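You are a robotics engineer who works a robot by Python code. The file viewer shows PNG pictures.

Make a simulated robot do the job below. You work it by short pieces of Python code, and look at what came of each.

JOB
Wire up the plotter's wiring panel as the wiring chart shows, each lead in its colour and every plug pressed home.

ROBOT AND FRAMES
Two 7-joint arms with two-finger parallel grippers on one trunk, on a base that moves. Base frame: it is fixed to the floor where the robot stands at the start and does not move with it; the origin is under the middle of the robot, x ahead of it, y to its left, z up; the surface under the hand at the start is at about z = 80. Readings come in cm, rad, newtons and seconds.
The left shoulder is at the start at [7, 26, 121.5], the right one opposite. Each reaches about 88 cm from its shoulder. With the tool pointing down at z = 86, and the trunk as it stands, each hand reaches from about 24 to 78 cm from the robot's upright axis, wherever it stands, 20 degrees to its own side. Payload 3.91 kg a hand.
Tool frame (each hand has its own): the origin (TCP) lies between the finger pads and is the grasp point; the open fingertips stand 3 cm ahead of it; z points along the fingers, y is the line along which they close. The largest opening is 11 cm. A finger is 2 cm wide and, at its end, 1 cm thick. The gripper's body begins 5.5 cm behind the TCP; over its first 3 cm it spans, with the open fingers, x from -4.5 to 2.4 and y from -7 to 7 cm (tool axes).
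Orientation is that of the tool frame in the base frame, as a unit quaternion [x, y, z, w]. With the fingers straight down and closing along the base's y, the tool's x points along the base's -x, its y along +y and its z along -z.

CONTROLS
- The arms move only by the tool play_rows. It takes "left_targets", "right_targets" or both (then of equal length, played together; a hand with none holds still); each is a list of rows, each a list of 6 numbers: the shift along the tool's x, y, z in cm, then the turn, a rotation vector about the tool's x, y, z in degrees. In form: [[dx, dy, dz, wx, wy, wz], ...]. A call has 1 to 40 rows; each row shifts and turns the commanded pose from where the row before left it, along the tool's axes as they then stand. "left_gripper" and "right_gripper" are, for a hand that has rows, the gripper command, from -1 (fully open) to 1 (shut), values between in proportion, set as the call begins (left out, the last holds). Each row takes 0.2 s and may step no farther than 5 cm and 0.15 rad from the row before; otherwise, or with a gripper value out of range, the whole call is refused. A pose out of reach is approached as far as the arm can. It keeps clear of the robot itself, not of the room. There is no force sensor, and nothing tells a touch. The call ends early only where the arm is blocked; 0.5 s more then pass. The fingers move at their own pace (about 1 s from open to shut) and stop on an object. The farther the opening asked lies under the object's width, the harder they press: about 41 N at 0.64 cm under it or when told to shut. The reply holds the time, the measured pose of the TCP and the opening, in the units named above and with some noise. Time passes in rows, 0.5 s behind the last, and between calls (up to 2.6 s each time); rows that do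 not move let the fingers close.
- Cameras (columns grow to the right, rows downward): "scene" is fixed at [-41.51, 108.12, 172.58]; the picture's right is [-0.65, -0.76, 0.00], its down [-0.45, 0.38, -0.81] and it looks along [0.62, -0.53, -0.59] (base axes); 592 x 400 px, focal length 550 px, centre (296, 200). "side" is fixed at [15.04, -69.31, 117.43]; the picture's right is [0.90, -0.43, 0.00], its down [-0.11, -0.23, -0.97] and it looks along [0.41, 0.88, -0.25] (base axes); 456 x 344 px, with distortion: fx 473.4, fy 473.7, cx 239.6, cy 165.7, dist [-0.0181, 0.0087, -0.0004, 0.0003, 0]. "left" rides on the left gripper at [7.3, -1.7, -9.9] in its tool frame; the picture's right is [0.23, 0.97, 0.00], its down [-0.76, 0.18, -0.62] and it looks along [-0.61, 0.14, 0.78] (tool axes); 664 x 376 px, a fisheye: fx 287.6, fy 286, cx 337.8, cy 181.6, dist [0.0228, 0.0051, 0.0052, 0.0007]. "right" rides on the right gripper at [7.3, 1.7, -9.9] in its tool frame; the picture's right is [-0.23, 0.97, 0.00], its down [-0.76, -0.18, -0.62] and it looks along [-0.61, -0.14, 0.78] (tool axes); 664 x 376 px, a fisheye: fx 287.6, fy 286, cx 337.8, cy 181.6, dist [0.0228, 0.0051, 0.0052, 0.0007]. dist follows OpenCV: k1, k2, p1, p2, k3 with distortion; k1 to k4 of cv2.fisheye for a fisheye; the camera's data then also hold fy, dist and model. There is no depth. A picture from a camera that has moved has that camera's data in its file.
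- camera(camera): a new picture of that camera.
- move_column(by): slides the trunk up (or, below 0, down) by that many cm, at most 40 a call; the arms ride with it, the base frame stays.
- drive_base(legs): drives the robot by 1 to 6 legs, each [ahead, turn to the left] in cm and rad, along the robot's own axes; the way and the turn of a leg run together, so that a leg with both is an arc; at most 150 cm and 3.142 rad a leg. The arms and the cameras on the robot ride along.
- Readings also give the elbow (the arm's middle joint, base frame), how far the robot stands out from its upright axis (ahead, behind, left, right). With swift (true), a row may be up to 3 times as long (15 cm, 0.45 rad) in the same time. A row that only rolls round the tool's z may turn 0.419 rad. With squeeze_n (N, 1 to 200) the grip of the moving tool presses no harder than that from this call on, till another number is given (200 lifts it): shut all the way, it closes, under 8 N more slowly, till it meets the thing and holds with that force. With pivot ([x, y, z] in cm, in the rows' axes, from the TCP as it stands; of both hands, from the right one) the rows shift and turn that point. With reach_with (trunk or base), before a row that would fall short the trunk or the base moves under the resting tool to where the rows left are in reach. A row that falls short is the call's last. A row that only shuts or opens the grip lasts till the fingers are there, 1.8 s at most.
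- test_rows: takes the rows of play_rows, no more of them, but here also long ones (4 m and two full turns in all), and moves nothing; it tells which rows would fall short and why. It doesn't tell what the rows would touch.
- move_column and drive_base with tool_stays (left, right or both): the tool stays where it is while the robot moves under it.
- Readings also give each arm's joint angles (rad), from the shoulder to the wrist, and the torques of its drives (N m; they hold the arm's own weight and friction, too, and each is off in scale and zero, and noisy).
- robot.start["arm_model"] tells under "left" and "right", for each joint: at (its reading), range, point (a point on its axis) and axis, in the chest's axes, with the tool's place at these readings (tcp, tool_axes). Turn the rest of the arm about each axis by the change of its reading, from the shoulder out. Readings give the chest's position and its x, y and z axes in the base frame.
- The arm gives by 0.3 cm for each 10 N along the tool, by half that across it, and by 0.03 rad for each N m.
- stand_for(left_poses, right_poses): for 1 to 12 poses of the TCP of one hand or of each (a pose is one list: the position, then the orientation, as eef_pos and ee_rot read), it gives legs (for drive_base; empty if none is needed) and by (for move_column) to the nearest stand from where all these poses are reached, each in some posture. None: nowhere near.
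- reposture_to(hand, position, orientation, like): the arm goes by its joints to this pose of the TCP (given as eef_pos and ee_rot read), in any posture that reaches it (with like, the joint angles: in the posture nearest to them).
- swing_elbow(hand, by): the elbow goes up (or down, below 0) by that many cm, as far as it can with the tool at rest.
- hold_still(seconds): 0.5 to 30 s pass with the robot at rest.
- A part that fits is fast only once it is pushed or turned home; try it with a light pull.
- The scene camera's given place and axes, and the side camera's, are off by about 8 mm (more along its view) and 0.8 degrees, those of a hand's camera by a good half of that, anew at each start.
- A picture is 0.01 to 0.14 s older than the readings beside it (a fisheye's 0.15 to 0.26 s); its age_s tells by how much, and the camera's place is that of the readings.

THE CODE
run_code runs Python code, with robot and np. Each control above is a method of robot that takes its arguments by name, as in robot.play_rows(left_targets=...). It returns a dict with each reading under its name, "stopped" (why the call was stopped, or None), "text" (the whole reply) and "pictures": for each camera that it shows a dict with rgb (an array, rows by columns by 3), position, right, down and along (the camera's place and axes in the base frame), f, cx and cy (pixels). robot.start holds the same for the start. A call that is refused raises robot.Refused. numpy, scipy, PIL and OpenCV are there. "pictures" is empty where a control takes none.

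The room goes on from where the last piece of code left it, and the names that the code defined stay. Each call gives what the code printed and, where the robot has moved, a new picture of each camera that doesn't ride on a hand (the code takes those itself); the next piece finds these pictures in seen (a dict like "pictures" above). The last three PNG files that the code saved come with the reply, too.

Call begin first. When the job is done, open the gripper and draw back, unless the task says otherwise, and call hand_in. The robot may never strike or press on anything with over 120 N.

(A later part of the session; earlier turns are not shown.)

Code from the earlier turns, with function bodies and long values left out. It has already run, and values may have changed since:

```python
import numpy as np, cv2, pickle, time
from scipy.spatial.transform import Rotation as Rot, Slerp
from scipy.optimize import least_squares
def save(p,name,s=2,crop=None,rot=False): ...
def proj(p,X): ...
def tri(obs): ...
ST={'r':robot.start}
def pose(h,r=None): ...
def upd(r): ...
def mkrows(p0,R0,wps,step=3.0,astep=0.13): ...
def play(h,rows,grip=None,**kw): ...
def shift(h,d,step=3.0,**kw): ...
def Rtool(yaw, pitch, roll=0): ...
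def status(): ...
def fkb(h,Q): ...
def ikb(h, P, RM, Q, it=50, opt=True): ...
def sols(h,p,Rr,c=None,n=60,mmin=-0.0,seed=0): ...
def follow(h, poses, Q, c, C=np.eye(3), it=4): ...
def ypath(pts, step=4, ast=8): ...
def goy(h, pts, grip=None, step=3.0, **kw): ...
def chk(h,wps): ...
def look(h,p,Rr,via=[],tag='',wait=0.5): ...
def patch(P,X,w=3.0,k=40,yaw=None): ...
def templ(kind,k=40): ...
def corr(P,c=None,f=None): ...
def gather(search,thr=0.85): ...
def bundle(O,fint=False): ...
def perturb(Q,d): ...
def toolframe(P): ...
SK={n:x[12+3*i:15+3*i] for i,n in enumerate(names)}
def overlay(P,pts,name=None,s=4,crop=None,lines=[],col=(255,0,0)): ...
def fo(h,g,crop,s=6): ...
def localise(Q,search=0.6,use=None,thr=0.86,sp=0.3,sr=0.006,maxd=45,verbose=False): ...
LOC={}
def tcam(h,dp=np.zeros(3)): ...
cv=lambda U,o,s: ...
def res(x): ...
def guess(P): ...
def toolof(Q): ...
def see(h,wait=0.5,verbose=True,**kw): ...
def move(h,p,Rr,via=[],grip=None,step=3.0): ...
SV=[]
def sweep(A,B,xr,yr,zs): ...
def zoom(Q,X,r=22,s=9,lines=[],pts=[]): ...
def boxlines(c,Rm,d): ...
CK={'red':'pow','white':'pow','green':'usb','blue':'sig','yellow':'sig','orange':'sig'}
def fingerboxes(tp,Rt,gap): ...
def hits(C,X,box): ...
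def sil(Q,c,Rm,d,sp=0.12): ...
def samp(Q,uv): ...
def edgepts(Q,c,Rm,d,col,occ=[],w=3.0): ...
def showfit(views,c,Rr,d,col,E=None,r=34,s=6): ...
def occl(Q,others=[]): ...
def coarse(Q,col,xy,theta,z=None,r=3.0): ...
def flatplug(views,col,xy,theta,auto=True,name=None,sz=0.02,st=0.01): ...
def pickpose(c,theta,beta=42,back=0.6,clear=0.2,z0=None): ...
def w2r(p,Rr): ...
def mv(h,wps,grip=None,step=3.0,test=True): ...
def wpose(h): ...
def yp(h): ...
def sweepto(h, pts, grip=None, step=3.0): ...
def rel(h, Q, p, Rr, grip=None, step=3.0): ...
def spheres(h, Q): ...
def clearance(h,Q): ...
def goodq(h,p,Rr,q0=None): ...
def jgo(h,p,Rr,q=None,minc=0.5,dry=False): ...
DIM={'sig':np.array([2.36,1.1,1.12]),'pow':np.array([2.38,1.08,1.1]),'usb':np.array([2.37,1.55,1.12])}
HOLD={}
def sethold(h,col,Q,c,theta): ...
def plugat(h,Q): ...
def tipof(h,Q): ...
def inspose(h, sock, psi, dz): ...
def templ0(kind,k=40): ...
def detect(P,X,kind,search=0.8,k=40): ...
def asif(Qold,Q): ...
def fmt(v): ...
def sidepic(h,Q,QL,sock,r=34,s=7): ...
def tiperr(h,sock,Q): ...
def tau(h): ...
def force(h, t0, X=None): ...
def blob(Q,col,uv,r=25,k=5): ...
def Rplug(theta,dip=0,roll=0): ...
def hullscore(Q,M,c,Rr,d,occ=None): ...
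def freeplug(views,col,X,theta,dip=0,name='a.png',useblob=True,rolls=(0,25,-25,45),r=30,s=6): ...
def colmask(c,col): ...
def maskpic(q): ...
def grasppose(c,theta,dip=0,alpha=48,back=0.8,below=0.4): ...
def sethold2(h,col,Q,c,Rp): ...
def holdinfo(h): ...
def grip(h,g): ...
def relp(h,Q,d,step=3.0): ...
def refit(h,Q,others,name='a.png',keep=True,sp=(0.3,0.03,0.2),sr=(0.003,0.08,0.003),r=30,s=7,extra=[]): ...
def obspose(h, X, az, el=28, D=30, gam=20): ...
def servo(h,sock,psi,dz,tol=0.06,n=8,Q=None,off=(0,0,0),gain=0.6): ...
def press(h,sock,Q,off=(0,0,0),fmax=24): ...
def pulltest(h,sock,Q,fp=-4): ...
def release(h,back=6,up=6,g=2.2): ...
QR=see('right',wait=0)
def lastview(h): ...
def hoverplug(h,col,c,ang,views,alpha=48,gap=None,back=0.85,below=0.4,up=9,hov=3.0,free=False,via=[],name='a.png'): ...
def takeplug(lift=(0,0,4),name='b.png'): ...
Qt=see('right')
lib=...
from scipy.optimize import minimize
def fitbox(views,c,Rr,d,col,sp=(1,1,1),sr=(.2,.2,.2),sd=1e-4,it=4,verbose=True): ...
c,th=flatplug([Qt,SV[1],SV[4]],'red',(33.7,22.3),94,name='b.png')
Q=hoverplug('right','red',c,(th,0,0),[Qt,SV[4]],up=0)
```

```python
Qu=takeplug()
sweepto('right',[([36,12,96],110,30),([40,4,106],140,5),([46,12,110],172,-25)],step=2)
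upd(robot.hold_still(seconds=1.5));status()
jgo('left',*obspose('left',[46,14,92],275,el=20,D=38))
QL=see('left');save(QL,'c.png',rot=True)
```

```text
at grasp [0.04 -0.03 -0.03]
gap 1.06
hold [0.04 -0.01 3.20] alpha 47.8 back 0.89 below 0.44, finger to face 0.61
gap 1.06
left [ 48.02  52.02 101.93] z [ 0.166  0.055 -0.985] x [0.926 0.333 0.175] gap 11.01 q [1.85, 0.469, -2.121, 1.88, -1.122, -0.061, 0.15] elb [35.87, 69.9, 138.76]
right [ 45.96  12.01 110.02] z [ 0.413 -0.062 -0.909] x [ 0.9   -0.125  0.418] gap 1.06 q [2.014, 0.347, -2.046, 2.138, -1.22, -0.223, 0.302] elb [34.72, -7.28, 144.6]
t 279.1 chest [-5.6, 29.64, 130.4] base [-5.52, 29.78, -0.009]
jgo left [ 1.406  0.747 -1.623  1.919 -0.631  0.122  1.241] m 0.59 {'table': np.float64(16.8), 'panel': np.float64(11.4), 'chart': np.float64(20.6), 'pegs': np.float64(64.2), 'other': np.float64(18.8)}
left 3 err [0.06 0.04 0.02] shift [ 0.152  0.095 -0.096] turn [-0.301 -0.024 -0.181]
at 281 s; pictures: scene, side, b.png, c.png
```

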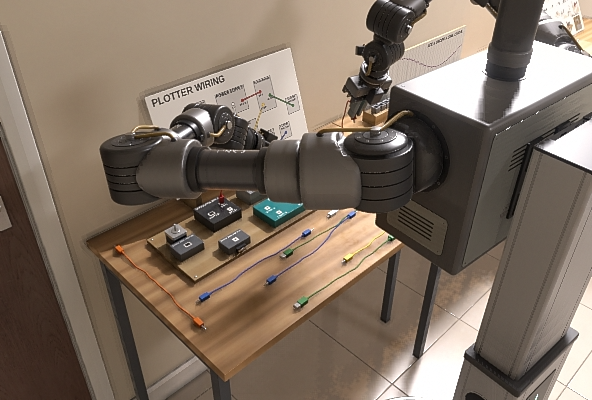

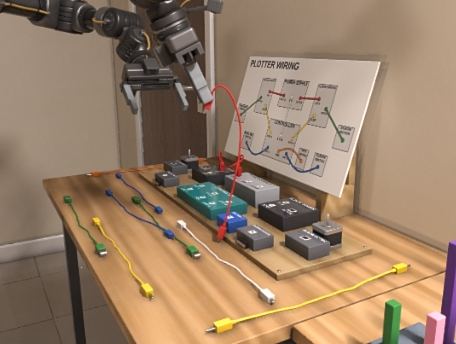

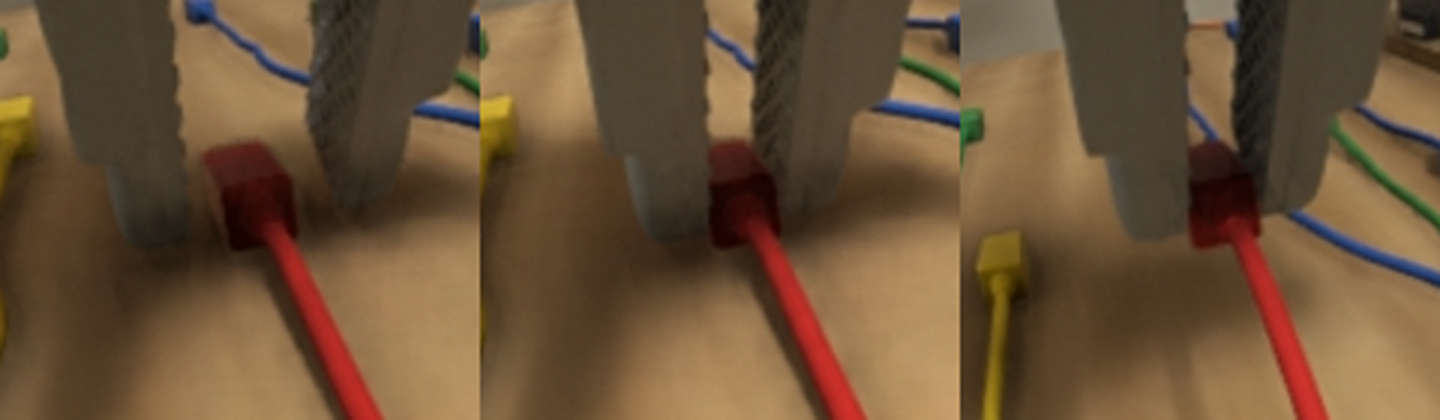

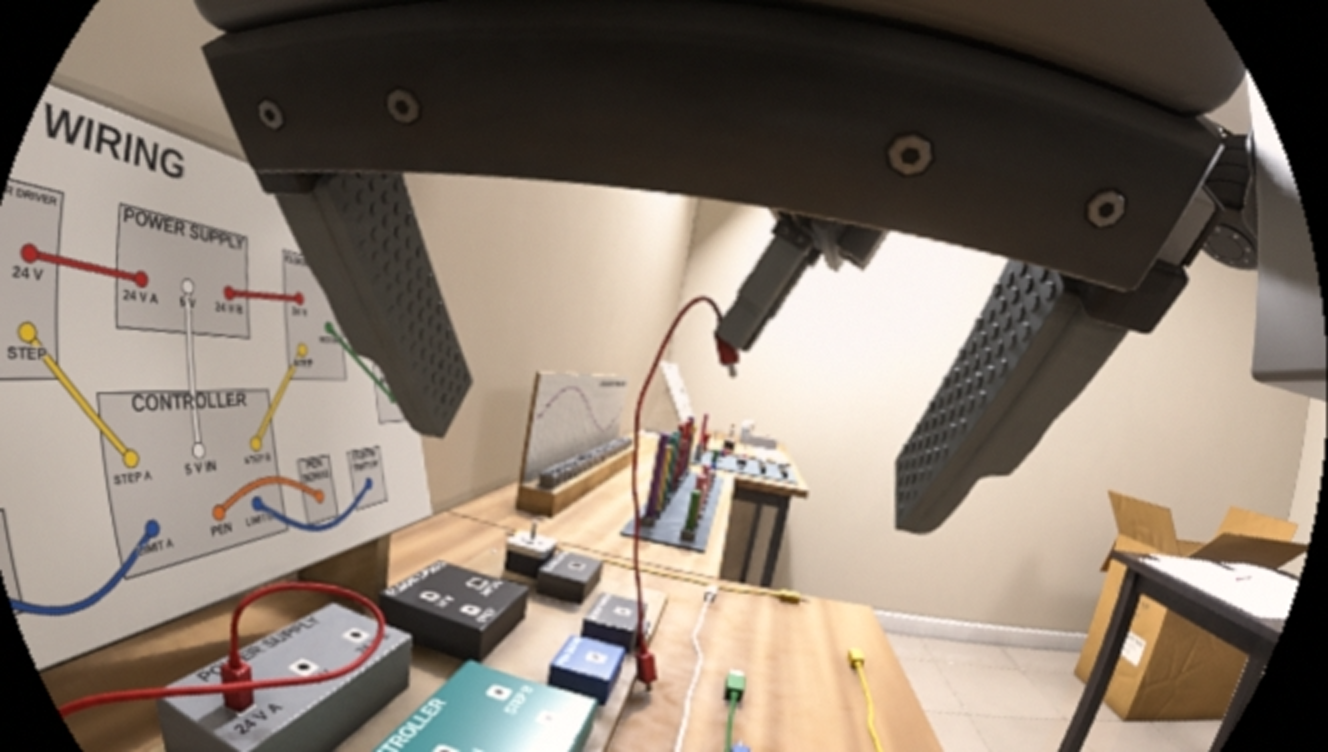

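```python
lib = r'''
def Rdown(psi,tx=0,ty=0):
    # plug pin down, its top face toward the hand whose fingers point along psi; tx,ty: lean about width and top axes
    a=np.radians(psi);zt=-np.array([np.cos(a),np.sin(a),0]);x=np.array([0,0,-1.])
    return Rot.from_matrix(np.stack([x,np.cross(zt,x),zt],1))*Rot.from_rotvec(np.radians([0,tx,ty]))
def downinfo(Rr):
    z=Rr.apply([0,0,1]);psi=np.degrees(np.arctan2(-z[1],-z[0]));v=np.degrees((Rdown(psi).inv()*Rr).as_rotvec());return psi,v[1],v[2]
def hangplug(views,col,X,psi0=0,name='a.png',useblob=True,r=30,s=6,starts=None):
    X=np.array(X,float);d=DIM[CK[col]]
    if useblob:
        X,e=tri([(Q,blob(Q,col,proj(Q,X))) for Q in views]);print('blob',X,e)
    Ms=[cv2.GaussianBlur(colmask(Q['rgb'],col).astype(np.float32),(0,0),0.7)-0.5 for Q in views]
    ar=[(Q['f']/np.linalg.norm(X-Q['position']))**1.5 for Q in views];best=None
    for ro in starts or ((-30,0,30) if col!='green' else (-60,-30,0,30,60,90)):
        f=lambda x:-sum(hullscore(Q,M,X+x[:3],Rdown(*(x[3:]*30+[psi0+ro,0,0])),d)/a for Q,M,a in zip(views,Ms,ar))
        s_=minimize(f,np.zeros(6),method='Nelder-Mead',options=dict(initial_simplex=np.r_[np.zeros((1,6)),np.eye(6)*0.35],maxfev=500,xatol=0.01,fatol=1e-3))
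        if best is None or s_.fun<best[0]: best=(s_.fun,X+s_.x[:3],s_.x[3:]*30+[psi0+ro,0,0])
    V=[(Q,occl(Q)) for Q in views]
    c,Rr,d,E=fitbox(V,best[1],Rdown(*best[2]),d,col,sp=(.3,.3,.3),sr=(.3,.15,.15),it=4)
    per=180 if col=='green' else 90;k=np.round((downinfo(Rr)[0]-psi0)/per);Rr=Rr*Rot.from_euler('x',k*per,degrees=True)
    print('plug',fmt(c),'psi,lean',np.round(downinfo(Rr),1),'coarse',best[2].round())
    if name: save(showfit(V[:3],c,Rr,d,col,r=r,s=s),name,1)
    return c,Rr
'''
open('lib25.py','w').write(lib); exec(lib)
sweepto('right',[([46,14,119],172,-25),([48,20,120],172,-25)],step=1.5)
upd(robot.hold_still(seconds=3))
QL=see('left');QL2=see('left',wait=0.7);QR=see('right',wait=0);save(QL,'b.png',rot=True);save(QR,'c.png');status()
print(np.abs(QL['rgb'].astype(int)-QL2['rgb']).max())
```

```text
left 2 err [0. 0.] shift [0.073 0.034 0.049] turn [-0.056 -0.01   0.095]
left 4 err [0.07 0.05 0.03] shift [ 0.205  0.199 -0.041] turn [-0.307  0.046 -0.165]
right no sockets seen
left [ 45.23  38.26 104.79] z [ 0.065 -0.762 -0.644] x [-0.059  0.642 -0.765] gap 11.01 q [1.419, 0.745, -1.642, 1.92, -0.618, 0.126, 1.248] elb [31.46, 78.6, 125.82]
right [ 48.03  19.94 119.98] z [ 0.419 -0.057 -0.906] x [ 0.897 -0.128  0.423] gap 1.06 q [2.218, 0.164, -1.977, 1.936, -1.204, 0.079, 0.29] elb [32.07, -0.47, 152.25]
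t 288.6 chest [-5.6, 29.65, 130.41] base [-5.52, 29.78, -0.009]
107
at 289 s; pictures: scene, side, b.png, c.png
```

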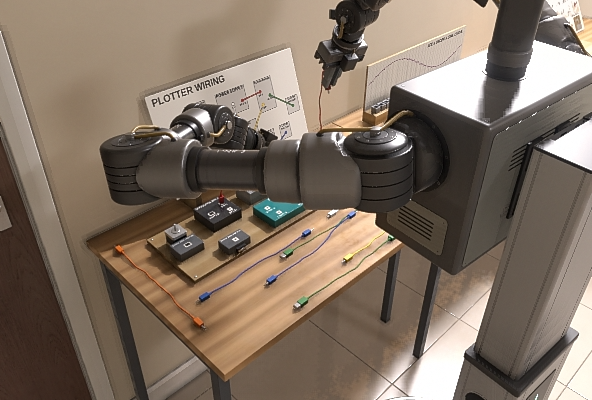

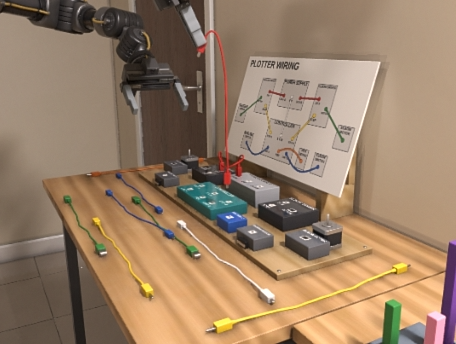

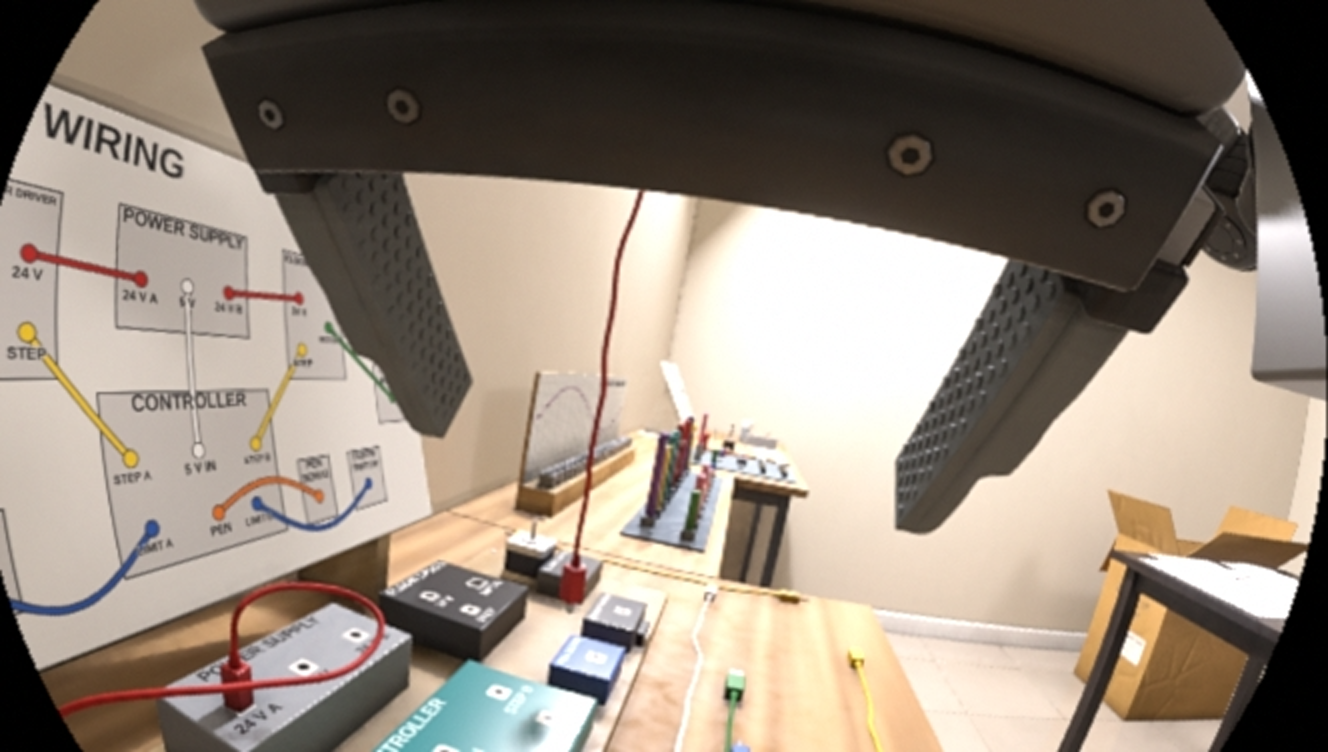

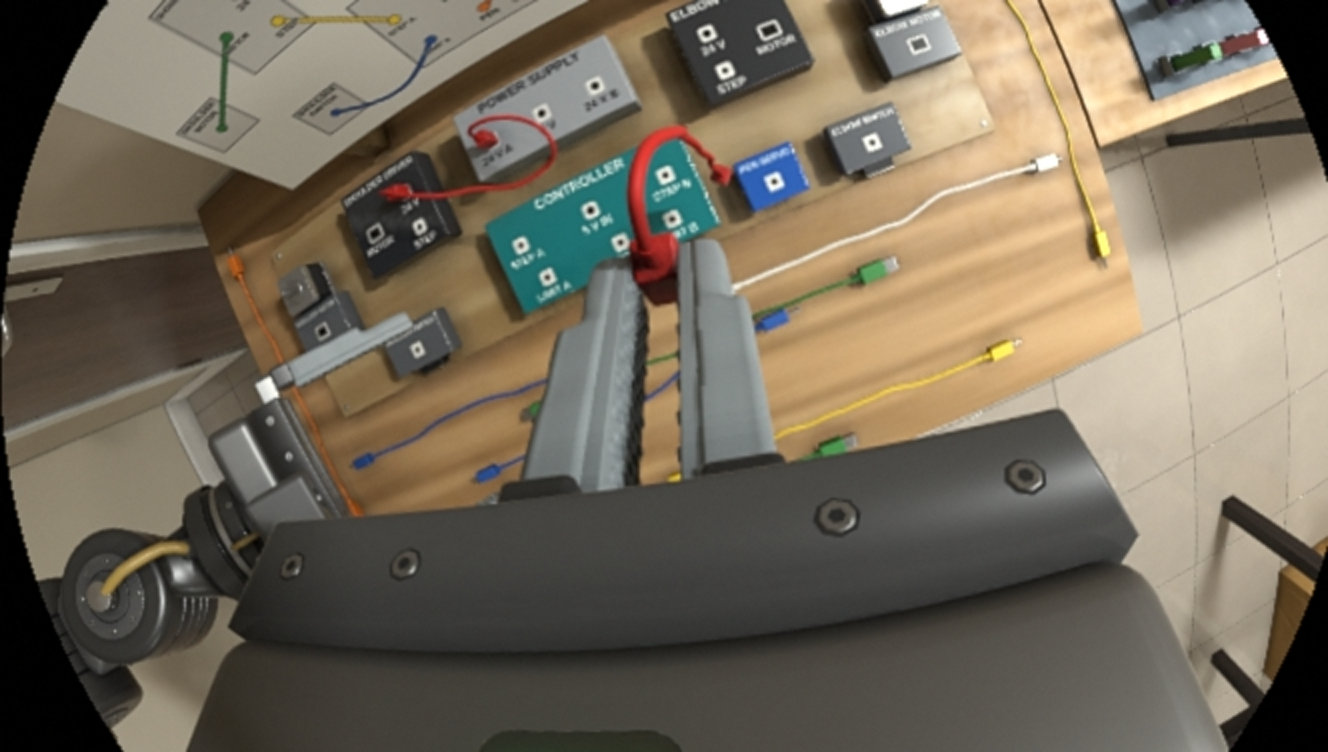

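```python
X,e=tri([(QL,(664-573/2,376-583/2)),(QR,(722/2,174/2))]);print(X,e)
shift('right',[0,7,1],step=0.5);X=X+[0,7,1]
jgo('left',X+[-5,10,5],Rtool(160,-48))
for i in range(10):
    Q=see('left',wait=1.3 if i>3 else 0.5,verbose=False);print(ST['r']['time'],blob(Q,'red',proj(Q,X),r=35))
save(Q,'b.png');status()
```

```text
[53.486 17.158 90.699] [array([0., 0.]), array([0., 0.])]
jgo left [ 1.352  0.341 -1.82   1.967 -0.873 -1.082 -0.629] m 0.55 {'table': np.float64(13.0), 'panel': np.float64(7.7), 'chart': np.float64(19.7), 'pegs': np.float64(57.9), 'other': np.float64(9.2)}
295.2 [445.675 100.094]
295.7 [444.345 100.252]
296.2 [444.275 100.383]
296.7 [444.244 100.296]
298.0 [444.293 100.229]
299.3 [444.391 100.243]
300.6 [444.398 100.155]
301.9 [444.323 100.214]
303.2 [444.294 100.234]
304.5 [444.36  100.157]
left [48.57 34.11 96.65] z [ 0.696 -0.252 -0.672] x [ 0.632 -0.229  0.74 ] gap 11.01 q [1.332, 0.349, -1.798, 1.963, -0.867, -1.086, -0.658] elb [37.07, 65.23, 121.6]
right [ 48.07  26.9  120.92] z [ 0.419 -0.057 -0.906] x [ 0.897 -0.128  0.423] gap 1.06 q [2.211, -0.003, -1.929, 1.773, -1.232, 0.143, 0.312] elb [32.12, 6.41, 152.45]
t 304.5 chest [-5.52, 29.52, 130.58] base [-5.52, 29.78, -0.009]
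at 305 s; pictures: scene, side, b.png
```

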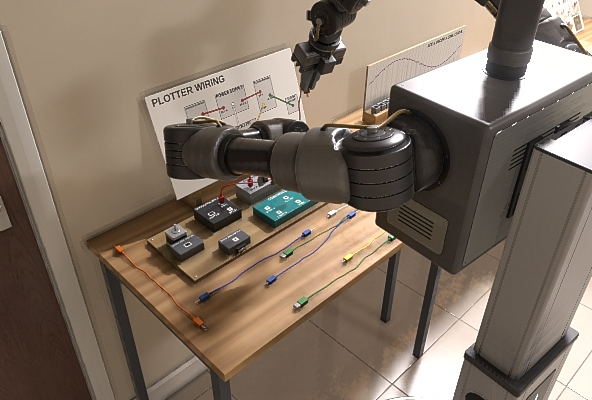

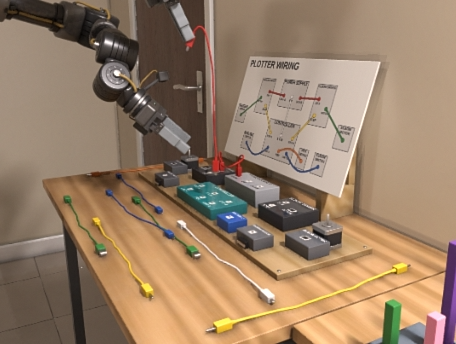

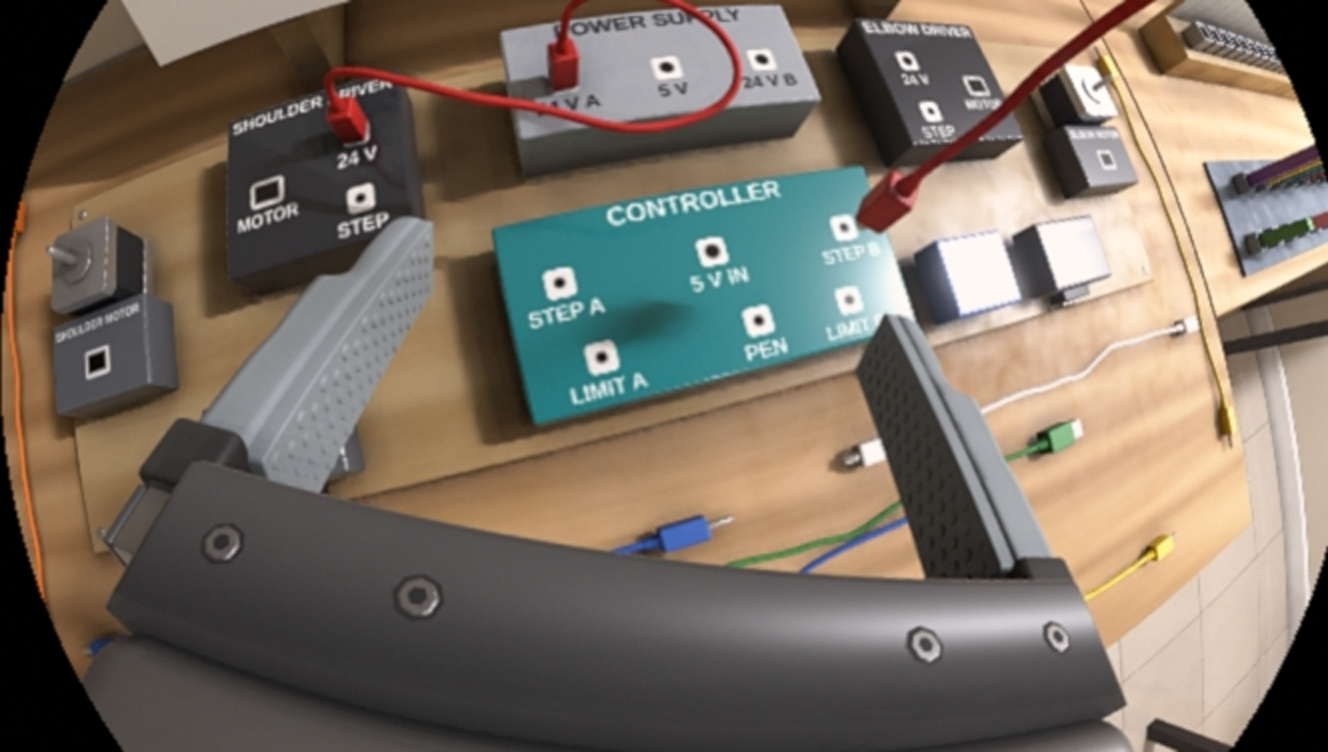

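```python
Q1=Q;QR=see('right',wait=0,maxd=60)
X,e=tri([(Q1,(444.3,100.2)),(QR,blob(QR,'red',(722/2,174/2),r=8))]);print(X,e)
grip('left',3.2)
mv('left',[(X+[-6.5,2.3,1.8],Rtool(160,-48))])
Q2=see('left');save(Q2,'b.png')
c,Rh=hangplug([Q2,Q1,QR],'red',X,-20,useblob=False,r=30,s=7)
```

```text
right 12 err [0.06 0.05 0.05] shift [-0.097  0.034  0.038] turn [ 0.048 -0.027 -0.   ]
[53.732 24.231 91.774] [array([-0.2, -0.3]), array([0.1, 0.1])]
left 11 err [0.38 0.25 0.11] shift [0.028 0.032 0.127] turn [-0.07  -0.056 -0.001]
fit n [59, 58, 37] med 0.33 dpos [-0.05 -0.00 0.19] drot [-2.3  2.3 -0.4] sig [0.03 0.01 0.02] [0.9 0.8 0.4]
plug [53.54 24.55 91.94] psi,lean [-40.4  -1.5   0.9] coarse [-43.  -4.   1.]
at 307 s; pictures: scene, side, b.png, a.png
```

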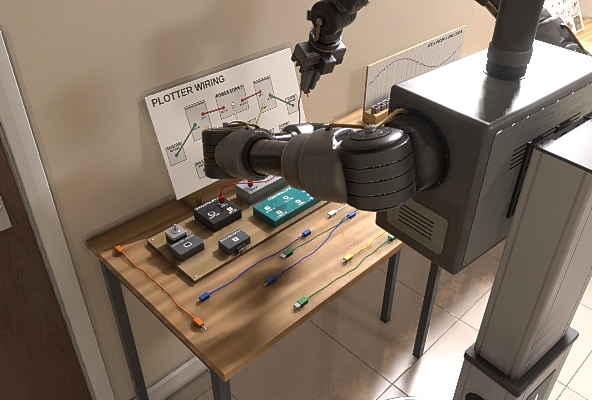

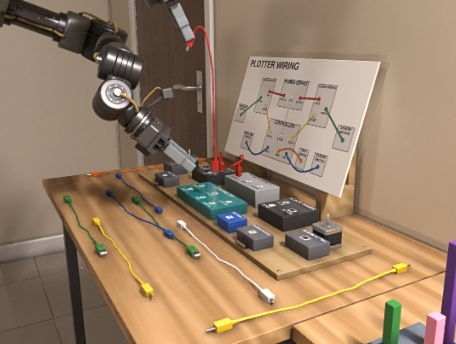

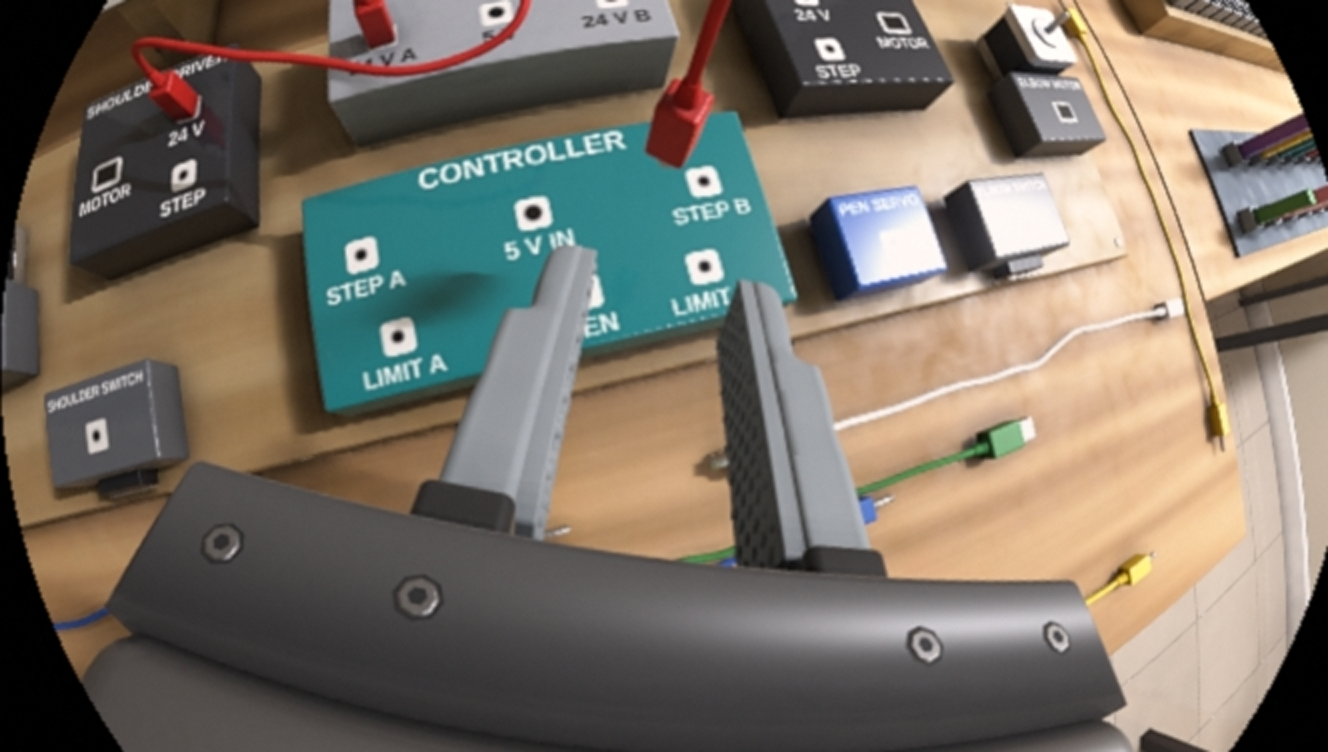

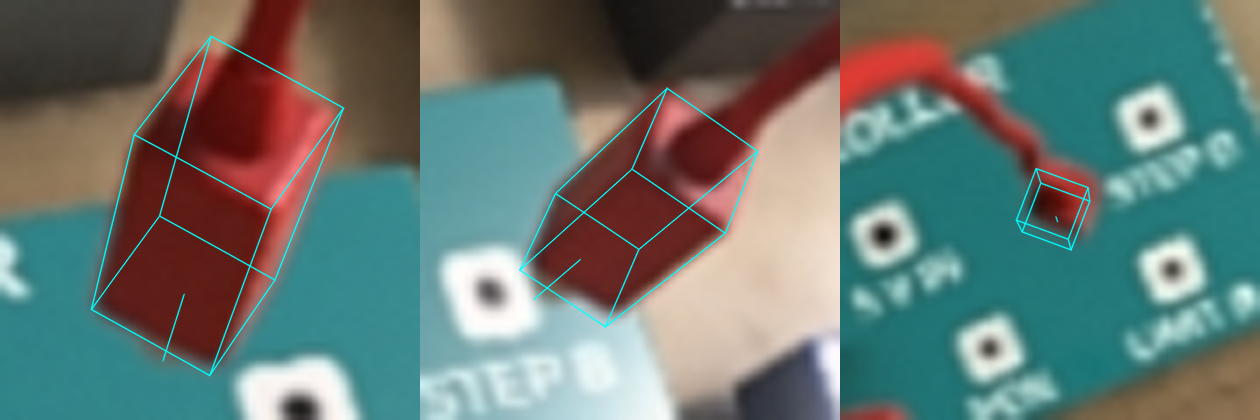

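```python
lib = r'''
def airpose(c,psi,alpha=48,back=0.8,below=0.55):
    Rp=Rdown(psi);Rt=Rtool(psi+180,-alpha);G=np.array(c,float)+Rp.apply([-back,0,-below]);return G-Rt.apply([1,0,2.93]),Rt
def airtake(h,col,c,Rh,psi,views,alpha=48,name='a.png'):
    pp,Rp=airpose(c,psi,alpha);d=np.array([np.cos(np.radians(psi)),np.sin(np.radians(psi)),0])
    mv(h,[(pp-2.5*d,Rp)],step=1.5);Q=see(h,wait=1.5)
    V=[(q,occl(q)) for q in [Q]+views[:1]]
    c,Rh,dd,E=fitbox(V[:1],c,Rh,DIM[CK[col]],col,sp=(.06,.3,.3),sr=(.1,.03,.03),it=4);print('plug',fmt(c),np.round(downinfo(Rh),1))
    im=showfit(V[:1],c,Rh,dd,col,r=35,s=6)
    pp,Rp=airpose(c,psi,alpha);rel(h,Q,pp,Rp,step=0.7);Q0=see(h,verbose=False);print('at grasp',fmt(toolof(Q0)[0]-pp))
    g=grip(h,0);print('gap',g);Qg=see(h,verbose=False)
    sethold2(h,col,Qg,c,Rh);HOLD[h]['Qu']=Qg;HOLD[h]['open']=2.7 if col=='green' else 2.2
    save(np.hstack([im]+[cv2.resize(np.ascontiguousarray(q['rgb'][85:190,280:385]),None,fx=4,fy=4,interpolation=cv2.INTER_CUBIC) for q in(Q0,Qg)]),name,1)
    return Qg
'''
open('lib26.py','w').write(lib); exec(lib)
Qg=airtake('left','red',c,Rh,-36,[Q1]);save(Qg,'b.png');status()
```

```text
left 7 err [0.28 0.06 0.05] shift [-0.083 -0.036  0.025] turn [-0.029  0.064  0.01 ]
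fit n [59] med 0.20 dpos [-0.02 -0.08 -0.02] drot [-4.6 -0.  -0.5] sig [0.06 0.01 0.03] [1.  0.8 0.5]
plug [53.60 24.60 91.96] [-35.8  -1.6   0.2]
at grasp [-0.02 -0.05 0.02]
gap 1.03
hold [-0.05 0.00 3.09] alpha 49.8 back 0.90 below 0.55, finger to face 0.57
left [51.79 25.91 94.03] z [ 0.606 -0.435 -0.666] x [ 0.538 -0.393  0.746] gap 1.03 q [1.405, 0.201, -2.021, 1.696, -0.367, -0.777, -1.089] elb [38.44, 59.92, 123.31]
right [ 48.14  26.88 120.95] z [ 0.419 -0.057 -0.906] x [ 0.897 -0.128  0.423] gap 1.06 q [2.211, -0.003, -1.929, 1.773, -1.232, 0.143, 0.312] elb [32.12, 6.41, 152.45]
t 312.9 chest [-5.52, 29.52, 130.58] base [-5.52, 29.78, -0.009]
at 313 s; pictures: scene, side, a.png, b.png
```

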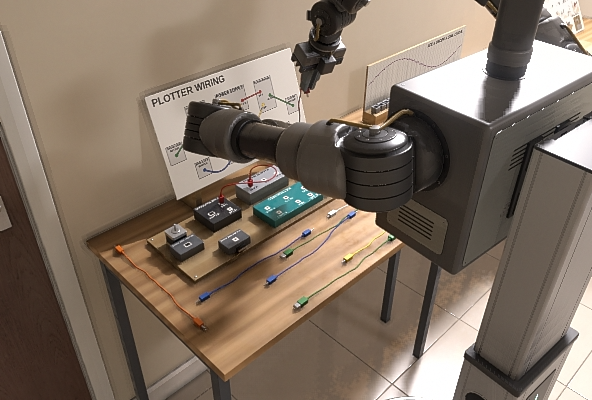

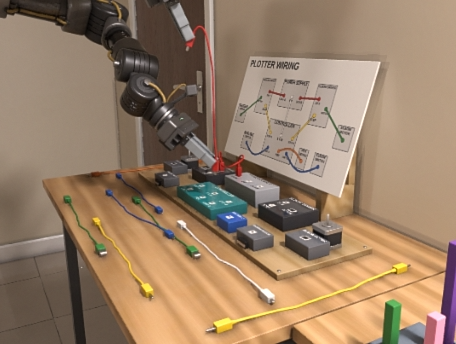

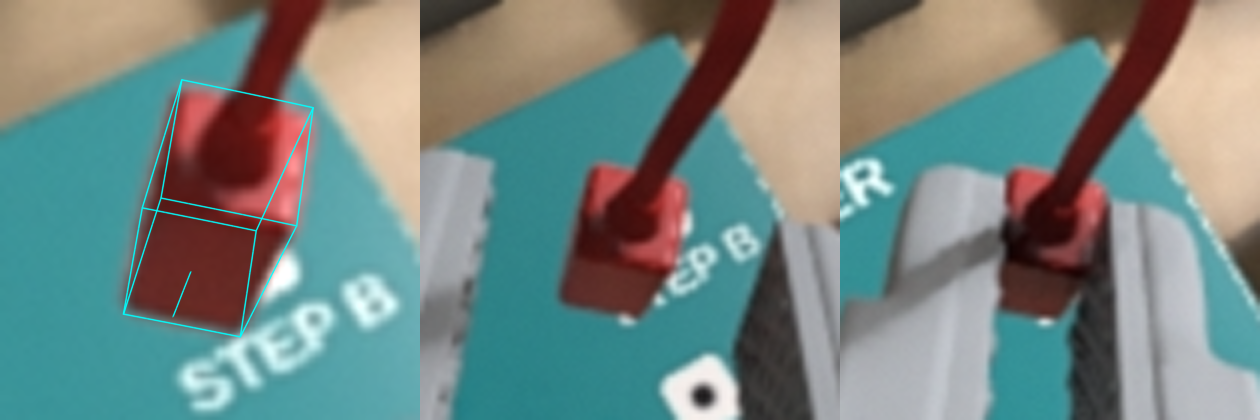

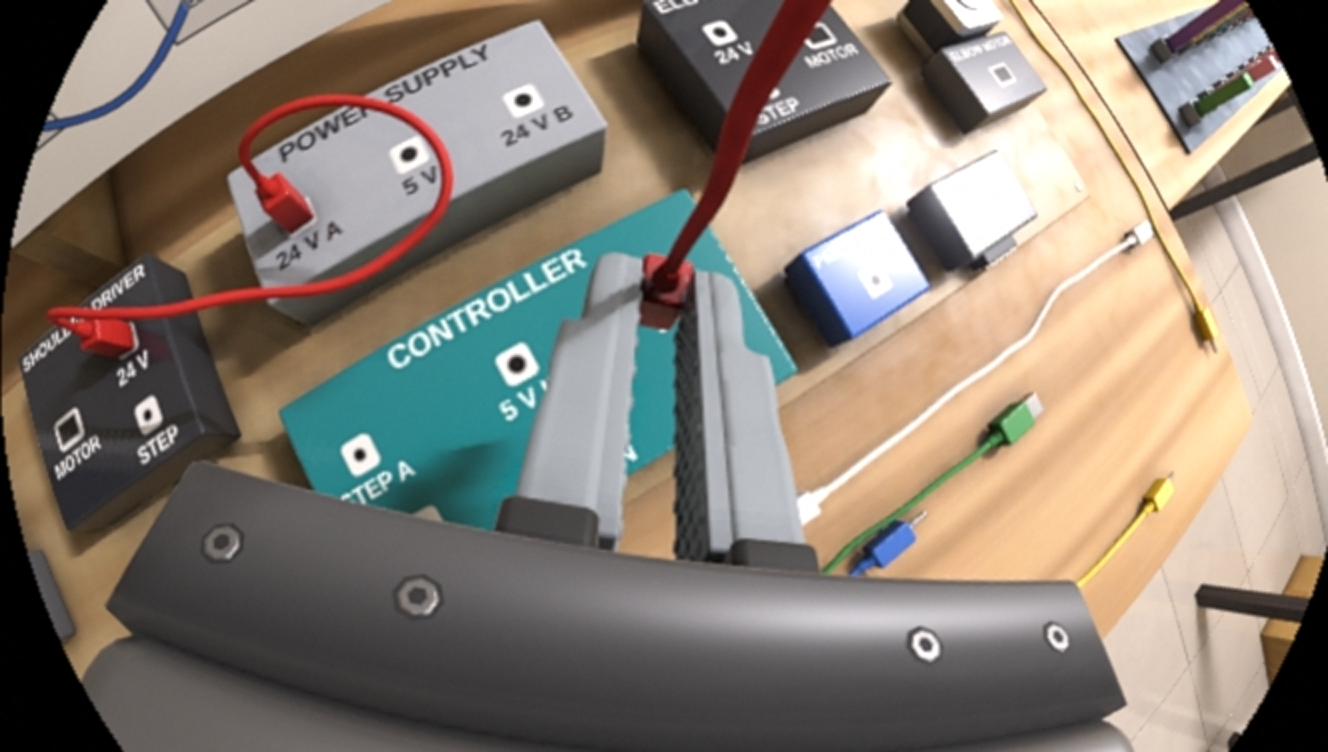

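```python
def both(pl,pr,step=1.5):
    # pl,pr: lists of (p,yaw,pitch); played together
    R_={}
    for h,pts in(('left',pl),('right',pr)):
        p,y,t=yp(h);y=y%360;R_[h]=[(p,y,t)]+[(np.array(a,float),b,c_) for a,b,c_ in pts]
    W={'left':[],'right':[]}
    for k in range(len(pl)):
        n=max(1,int(np.ceil(max(max(np.linalg.norm(R_[h][k+1][0]-R_[h][k][0])/step,np.hypot(R_[h][k+1][1]-R_[h][k][1],R_[h][k+1][2]-R_[h][k][2])/5) for h in W))))
        for h in W:
            a,b=R_[h][k],R_[h][k+1]
            W[h]+=[w2r(a[0]+(b[0]-a[0])*i/n,Rtool(a[1]+(b[1]-a[1])*i/n,a[2]+(b[2]-a[2])*i/n)) for i in range(1,n+1)]
    rows={h:mkrows(*pose(h),W[h],step=4.9,astep=0.149) for h in W}
    assert len(rows['left'])==len(rows['right'])
    for i in range(0,len(rows['left']),40):
        a=dict(left_targets=rows['left'][i:i+40],right_targets=rows['right'][i:i+40]);t=robot.test_rows(**a)['text']
        if not t.startswith('every row'): raise Exception('NOT OK '+t)
        r=upd(robot.play_rows(**a))
    for h in W:
        e=np.linalg.norm(pose(h)[0]-W[h][-1][0])
        if e>0.7: print('MISSED',h,e)
both([([53,28,98],155,-45),([55,30,98],160,-45),([57,31,97],162,-45)],[([50,17,119],178,-30),([54,9,108],188,-40),([59,11,97],194,-48)])
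Q=see('right');QL=see('left',wait=0);save(Q,'b.png');save(QL,'c.png');status()
refit('right',Q,[QL],extra=[HOLD['right']['Qu']])
```

```text
right 7 err [0.08 0.07 0.05] shift [ 0.026  0.032 -0.097] turn [-0.018  0.007 -0.008]
left 9 err [0.31 0.27 0.06] shift [0.053 0.074 0.018] turn [-0.009  0.055  0.008]
left [56.94 31.01 97.02] z [ 0.67  -0.218 -0.71 ] x [ 0.676 -0.218  0.704] gap 1.03 q [1.47, 0.206, -1.88, 1.623, -0.785, -0.787, -0.675] elb [38.96, 60.16, 124.98]
right [58.89 10.94 97.09] z [ 0.724  0.181 -0.665] x [0.646 0.16  0.746] gap 1.06 q [1.58, 0.555, -2.138, 1.772, -0.386, -0.726, -0.909] elb [34.39, -14.1, 128.42]
t 319.3 chest [-5.54, 29.69, 129.76] base [-5.52, 29.78, -0.009]
fit n [8, 24, 13] med 0.48 dpos [-0.08 -0.01 -0.07] drot [ 0. -2.  0.] sig [0.02 0.01 0.01] [0.2 0.9 0.2]
hold [0.15 -0.02 3.20] alpha 49.8 back 0.82 below 0.35, finger to face 0.49
at 319 s; pictures: scene, side, b.png, c.png, a.png
```

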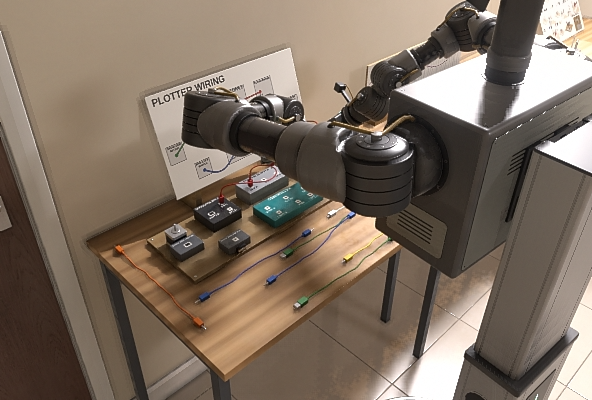

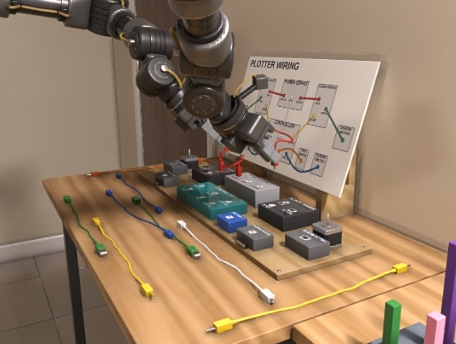

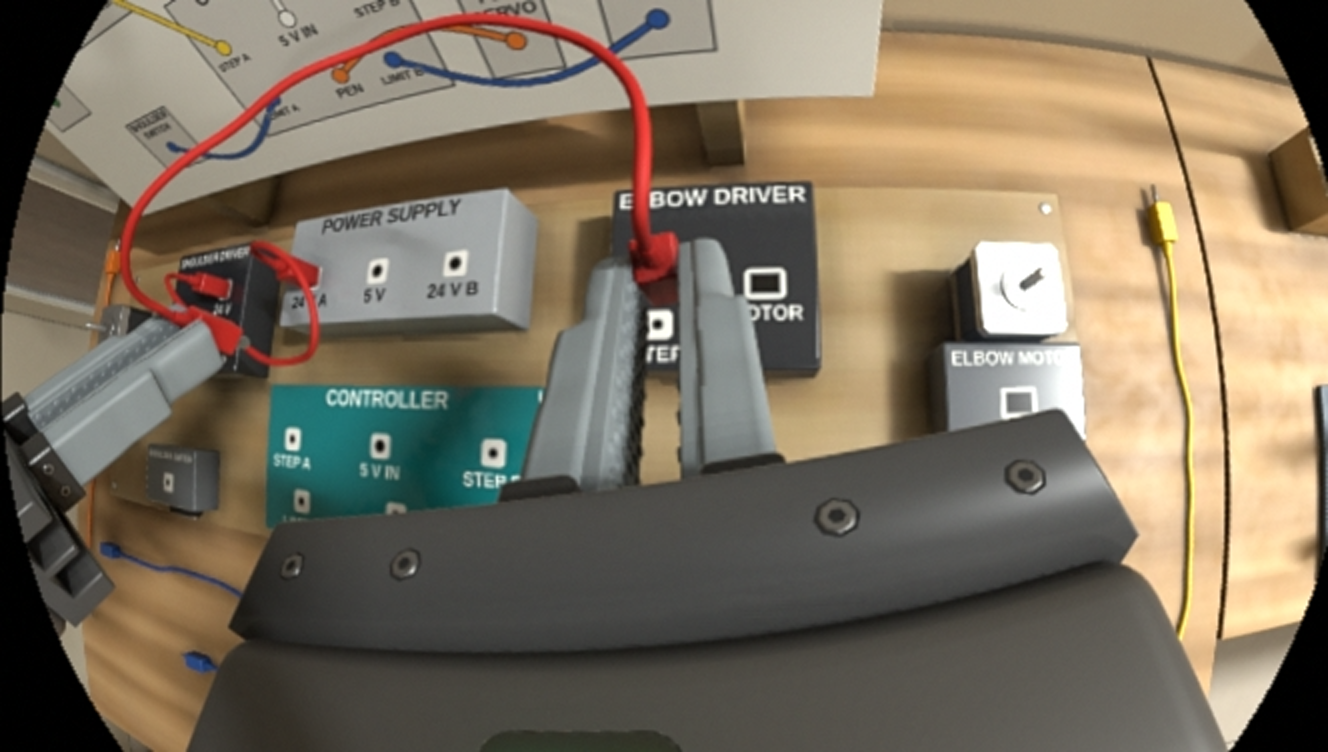

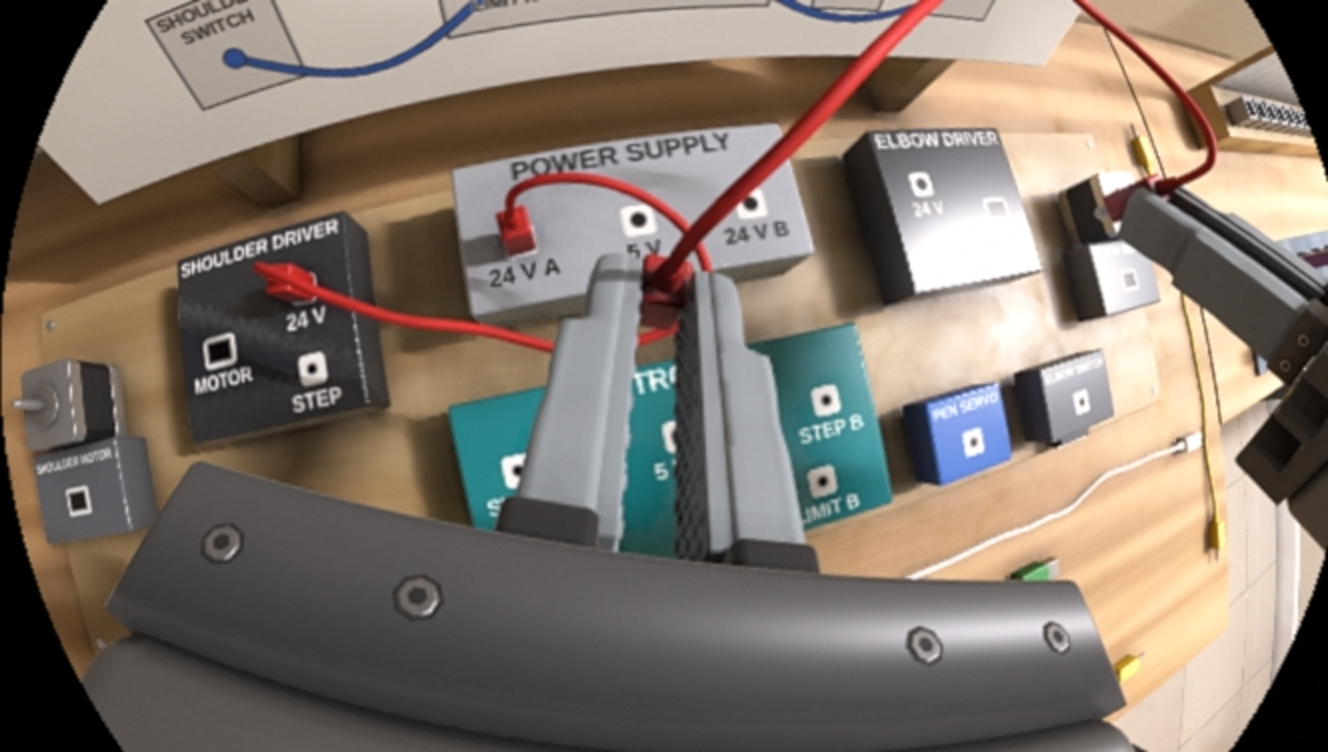

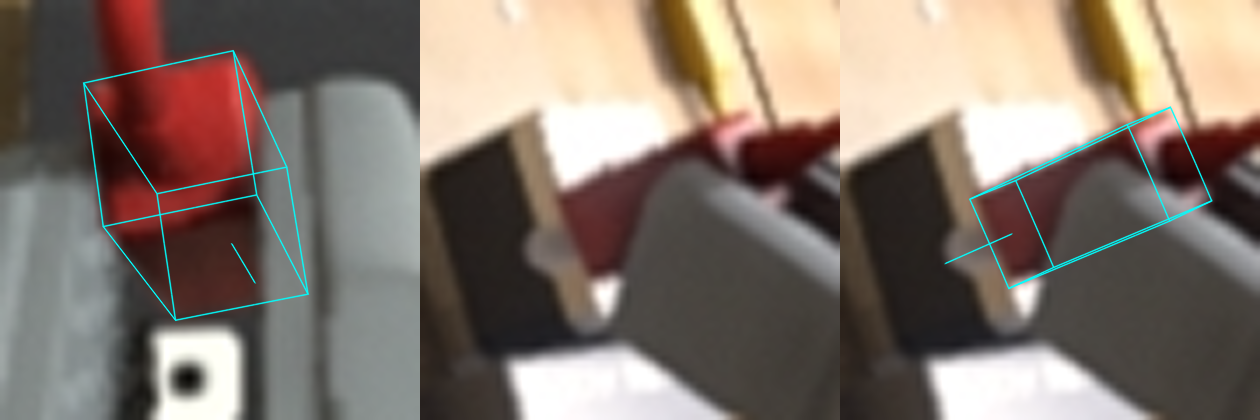

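```python
def approach(h,sock,psi,dz=1.6,via=[]):
    p,Rr=inspose(h,sock,psi,dz);mv(h,via+[(p,Rr)],step=1.5)
    o='left' if h=='right' else 'right'
    Q=see(h);QO=see(o,wait=0);refit(h,Q,[QO],name='b.png')
    Q=servo(h,sock,psi,0.35,Q=Q);QO=see(o,wait=0);save(sidepic(h,Q,QO,sock),'a.png',1);return Q
def finish(h,sock,Q,off=(0,0,0)):
    o='left' if h=='right' else 'right'
    Q,ok=press(h,sock,Q,off);QO=see(o,wait=0);save(sidepic(h,Q,QO,sock),'a.png',1)
    if ok: Q,ok=pulltest(h,sock,Q)
    print('HOME' if ok else 'NOT HOME');return Q,ok
Q=approach('right','ED24',12)
```

```text
right 5 err [0.13 0.09 0.06] shift [-0.017  0.075 -0.06 ] turn [ 0.165 -0.047  0.027]
left 7 err [0.3  0.16 0.05] shift [-0.027  0.079  0.08 ] turn [ 0.043 -0.009  0.031]
fit n [13, 10] med 0.31 dpos [-0.03 0.00 0.02] drot [0.  0.4 0. ] sig [0.09 0.02 0.03] [0.2 0.9 0.2]
hold [0.16 -0.01 3.16] alpha 49.4 back 0.79 below 0.37, finger to face 0.47
 servo [-0.02 -0.13 -1.18] 0.5 deg 5
 servo [0.04 -0.07 -0.07] 0.2 deg 6
 servo [-0.02 -0.03 0.03] 0.2 deg 6
left 6 err [0.3  0.11 0.05] shift [-0.035  0.083  0.064] turn [ 0.038 -0.067  0.031]
at 323 s; pictures: scene, side, b.png, a.png
```

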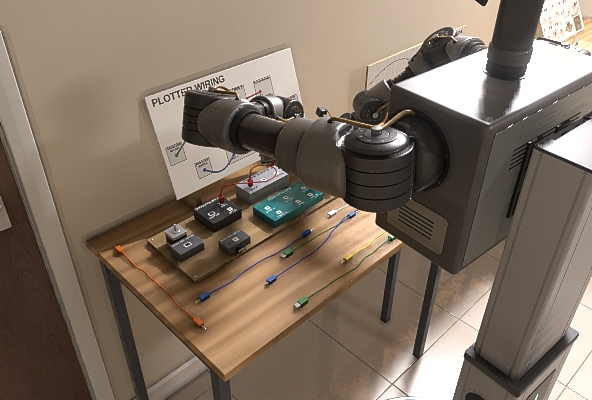

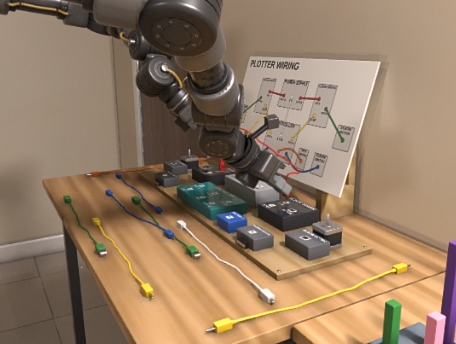

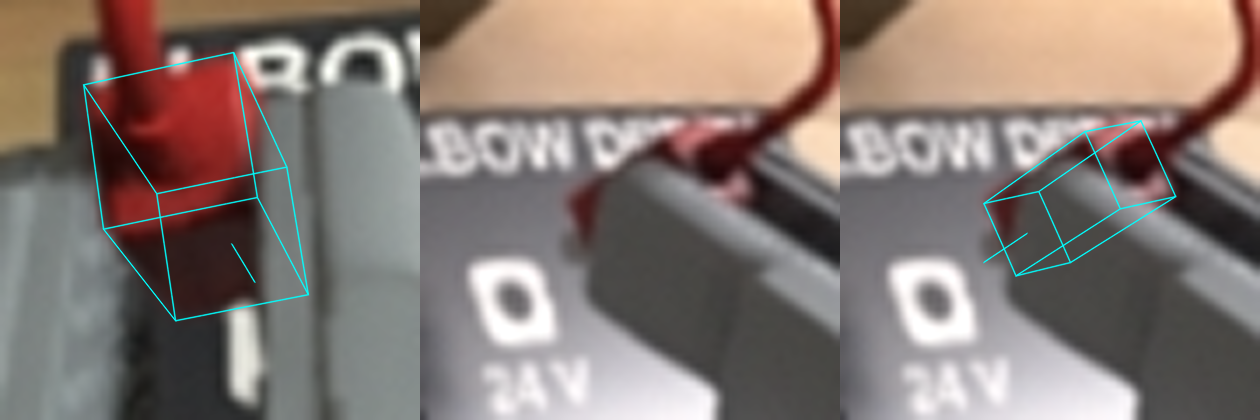

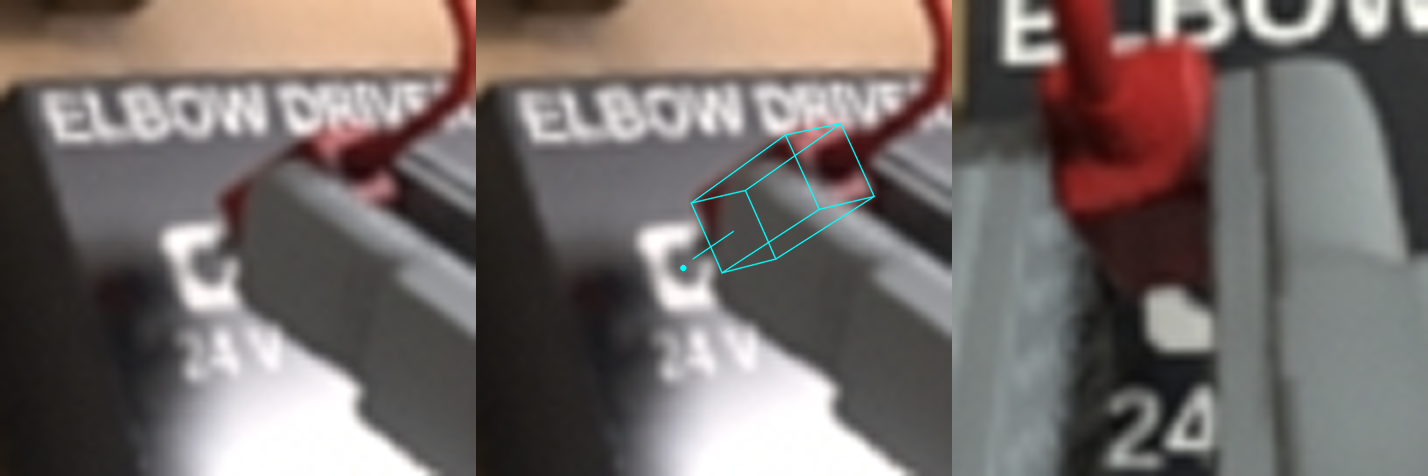

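```python
Q,ok=finish('right','ED24',Q)
if ok:
    release('right',back=6,up=5)
    grip('right',11)
    jgo('right',*obspose('right',SK['PB']+[0,0,3],88,el=28,D=31))
    QL=see('left');QR=see('right',wait=0);save(QL,'b.png');save(QR,'c.png',rot=True)
```

```text
press [-0.02 -0.06 0.05] F [ 0.5  0.2 -0.3] 1.06 6
 press [-0.01 0.01 -0.20] F [0.1 0.6 0. ] 1.06 6
 press [-0.01 0.02 -0.30] F [-1.4 -0.   4.3] 1.06 7
 press [-0.00 0.01 -0.49] F [-2.3 -0.5  7.5] 1.06 6
 press [-0.00 0.01 -0.60] F [-2.3 -0.3 10.9] 1.06 6
 press [-0.00 0.01 -0.67] F [-2.1  0.3 15.4] 1.06 6
 press [0.01 0.02 -1.10] F [-2.3 -0.1 16. ] 1.06 6
 press [0.01 0.02 -1.10] F [-6.3 -2.  26.6] 1.06 6
left 7 err [0.31 0.11 0.08] shift [ 0.026 -0.072 -0.027] turn [-0.048 -0.113 -0.026]
 pull [0.00 0.02 -1.10] F [-1.5 -0.3 13.3]
 pull [-0.01 0.01 -1.08] F [ 2.7  1.9 -0. ]
 pull [-0.01 0.01 -1.08] F [ 4.7  2.2 -7.3]
HOME
jgo right [ 1.515  0.277 -2.126  0.556 -0.622  1.064  0.824] m 0.44 {'table': np.float64(9.1), 'panel': np.float64(3.7), 'chart': np.float64(3.7), 'pegs': np.float64(22.2), 'other': np.float64(5.7)}
left 8 err [0.26 0.24 0.09] shift [0.075 0.099 0.02 ] turn [ 0.001  0.107 -0.033]
right 6 err [0.03 0.03 0.03] shift [-0.065  0.099  0.012] turn [ 0.009  0.077 -0.023]
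at 342 s; pictures: scene, side, a.png, b.png, c.png
```

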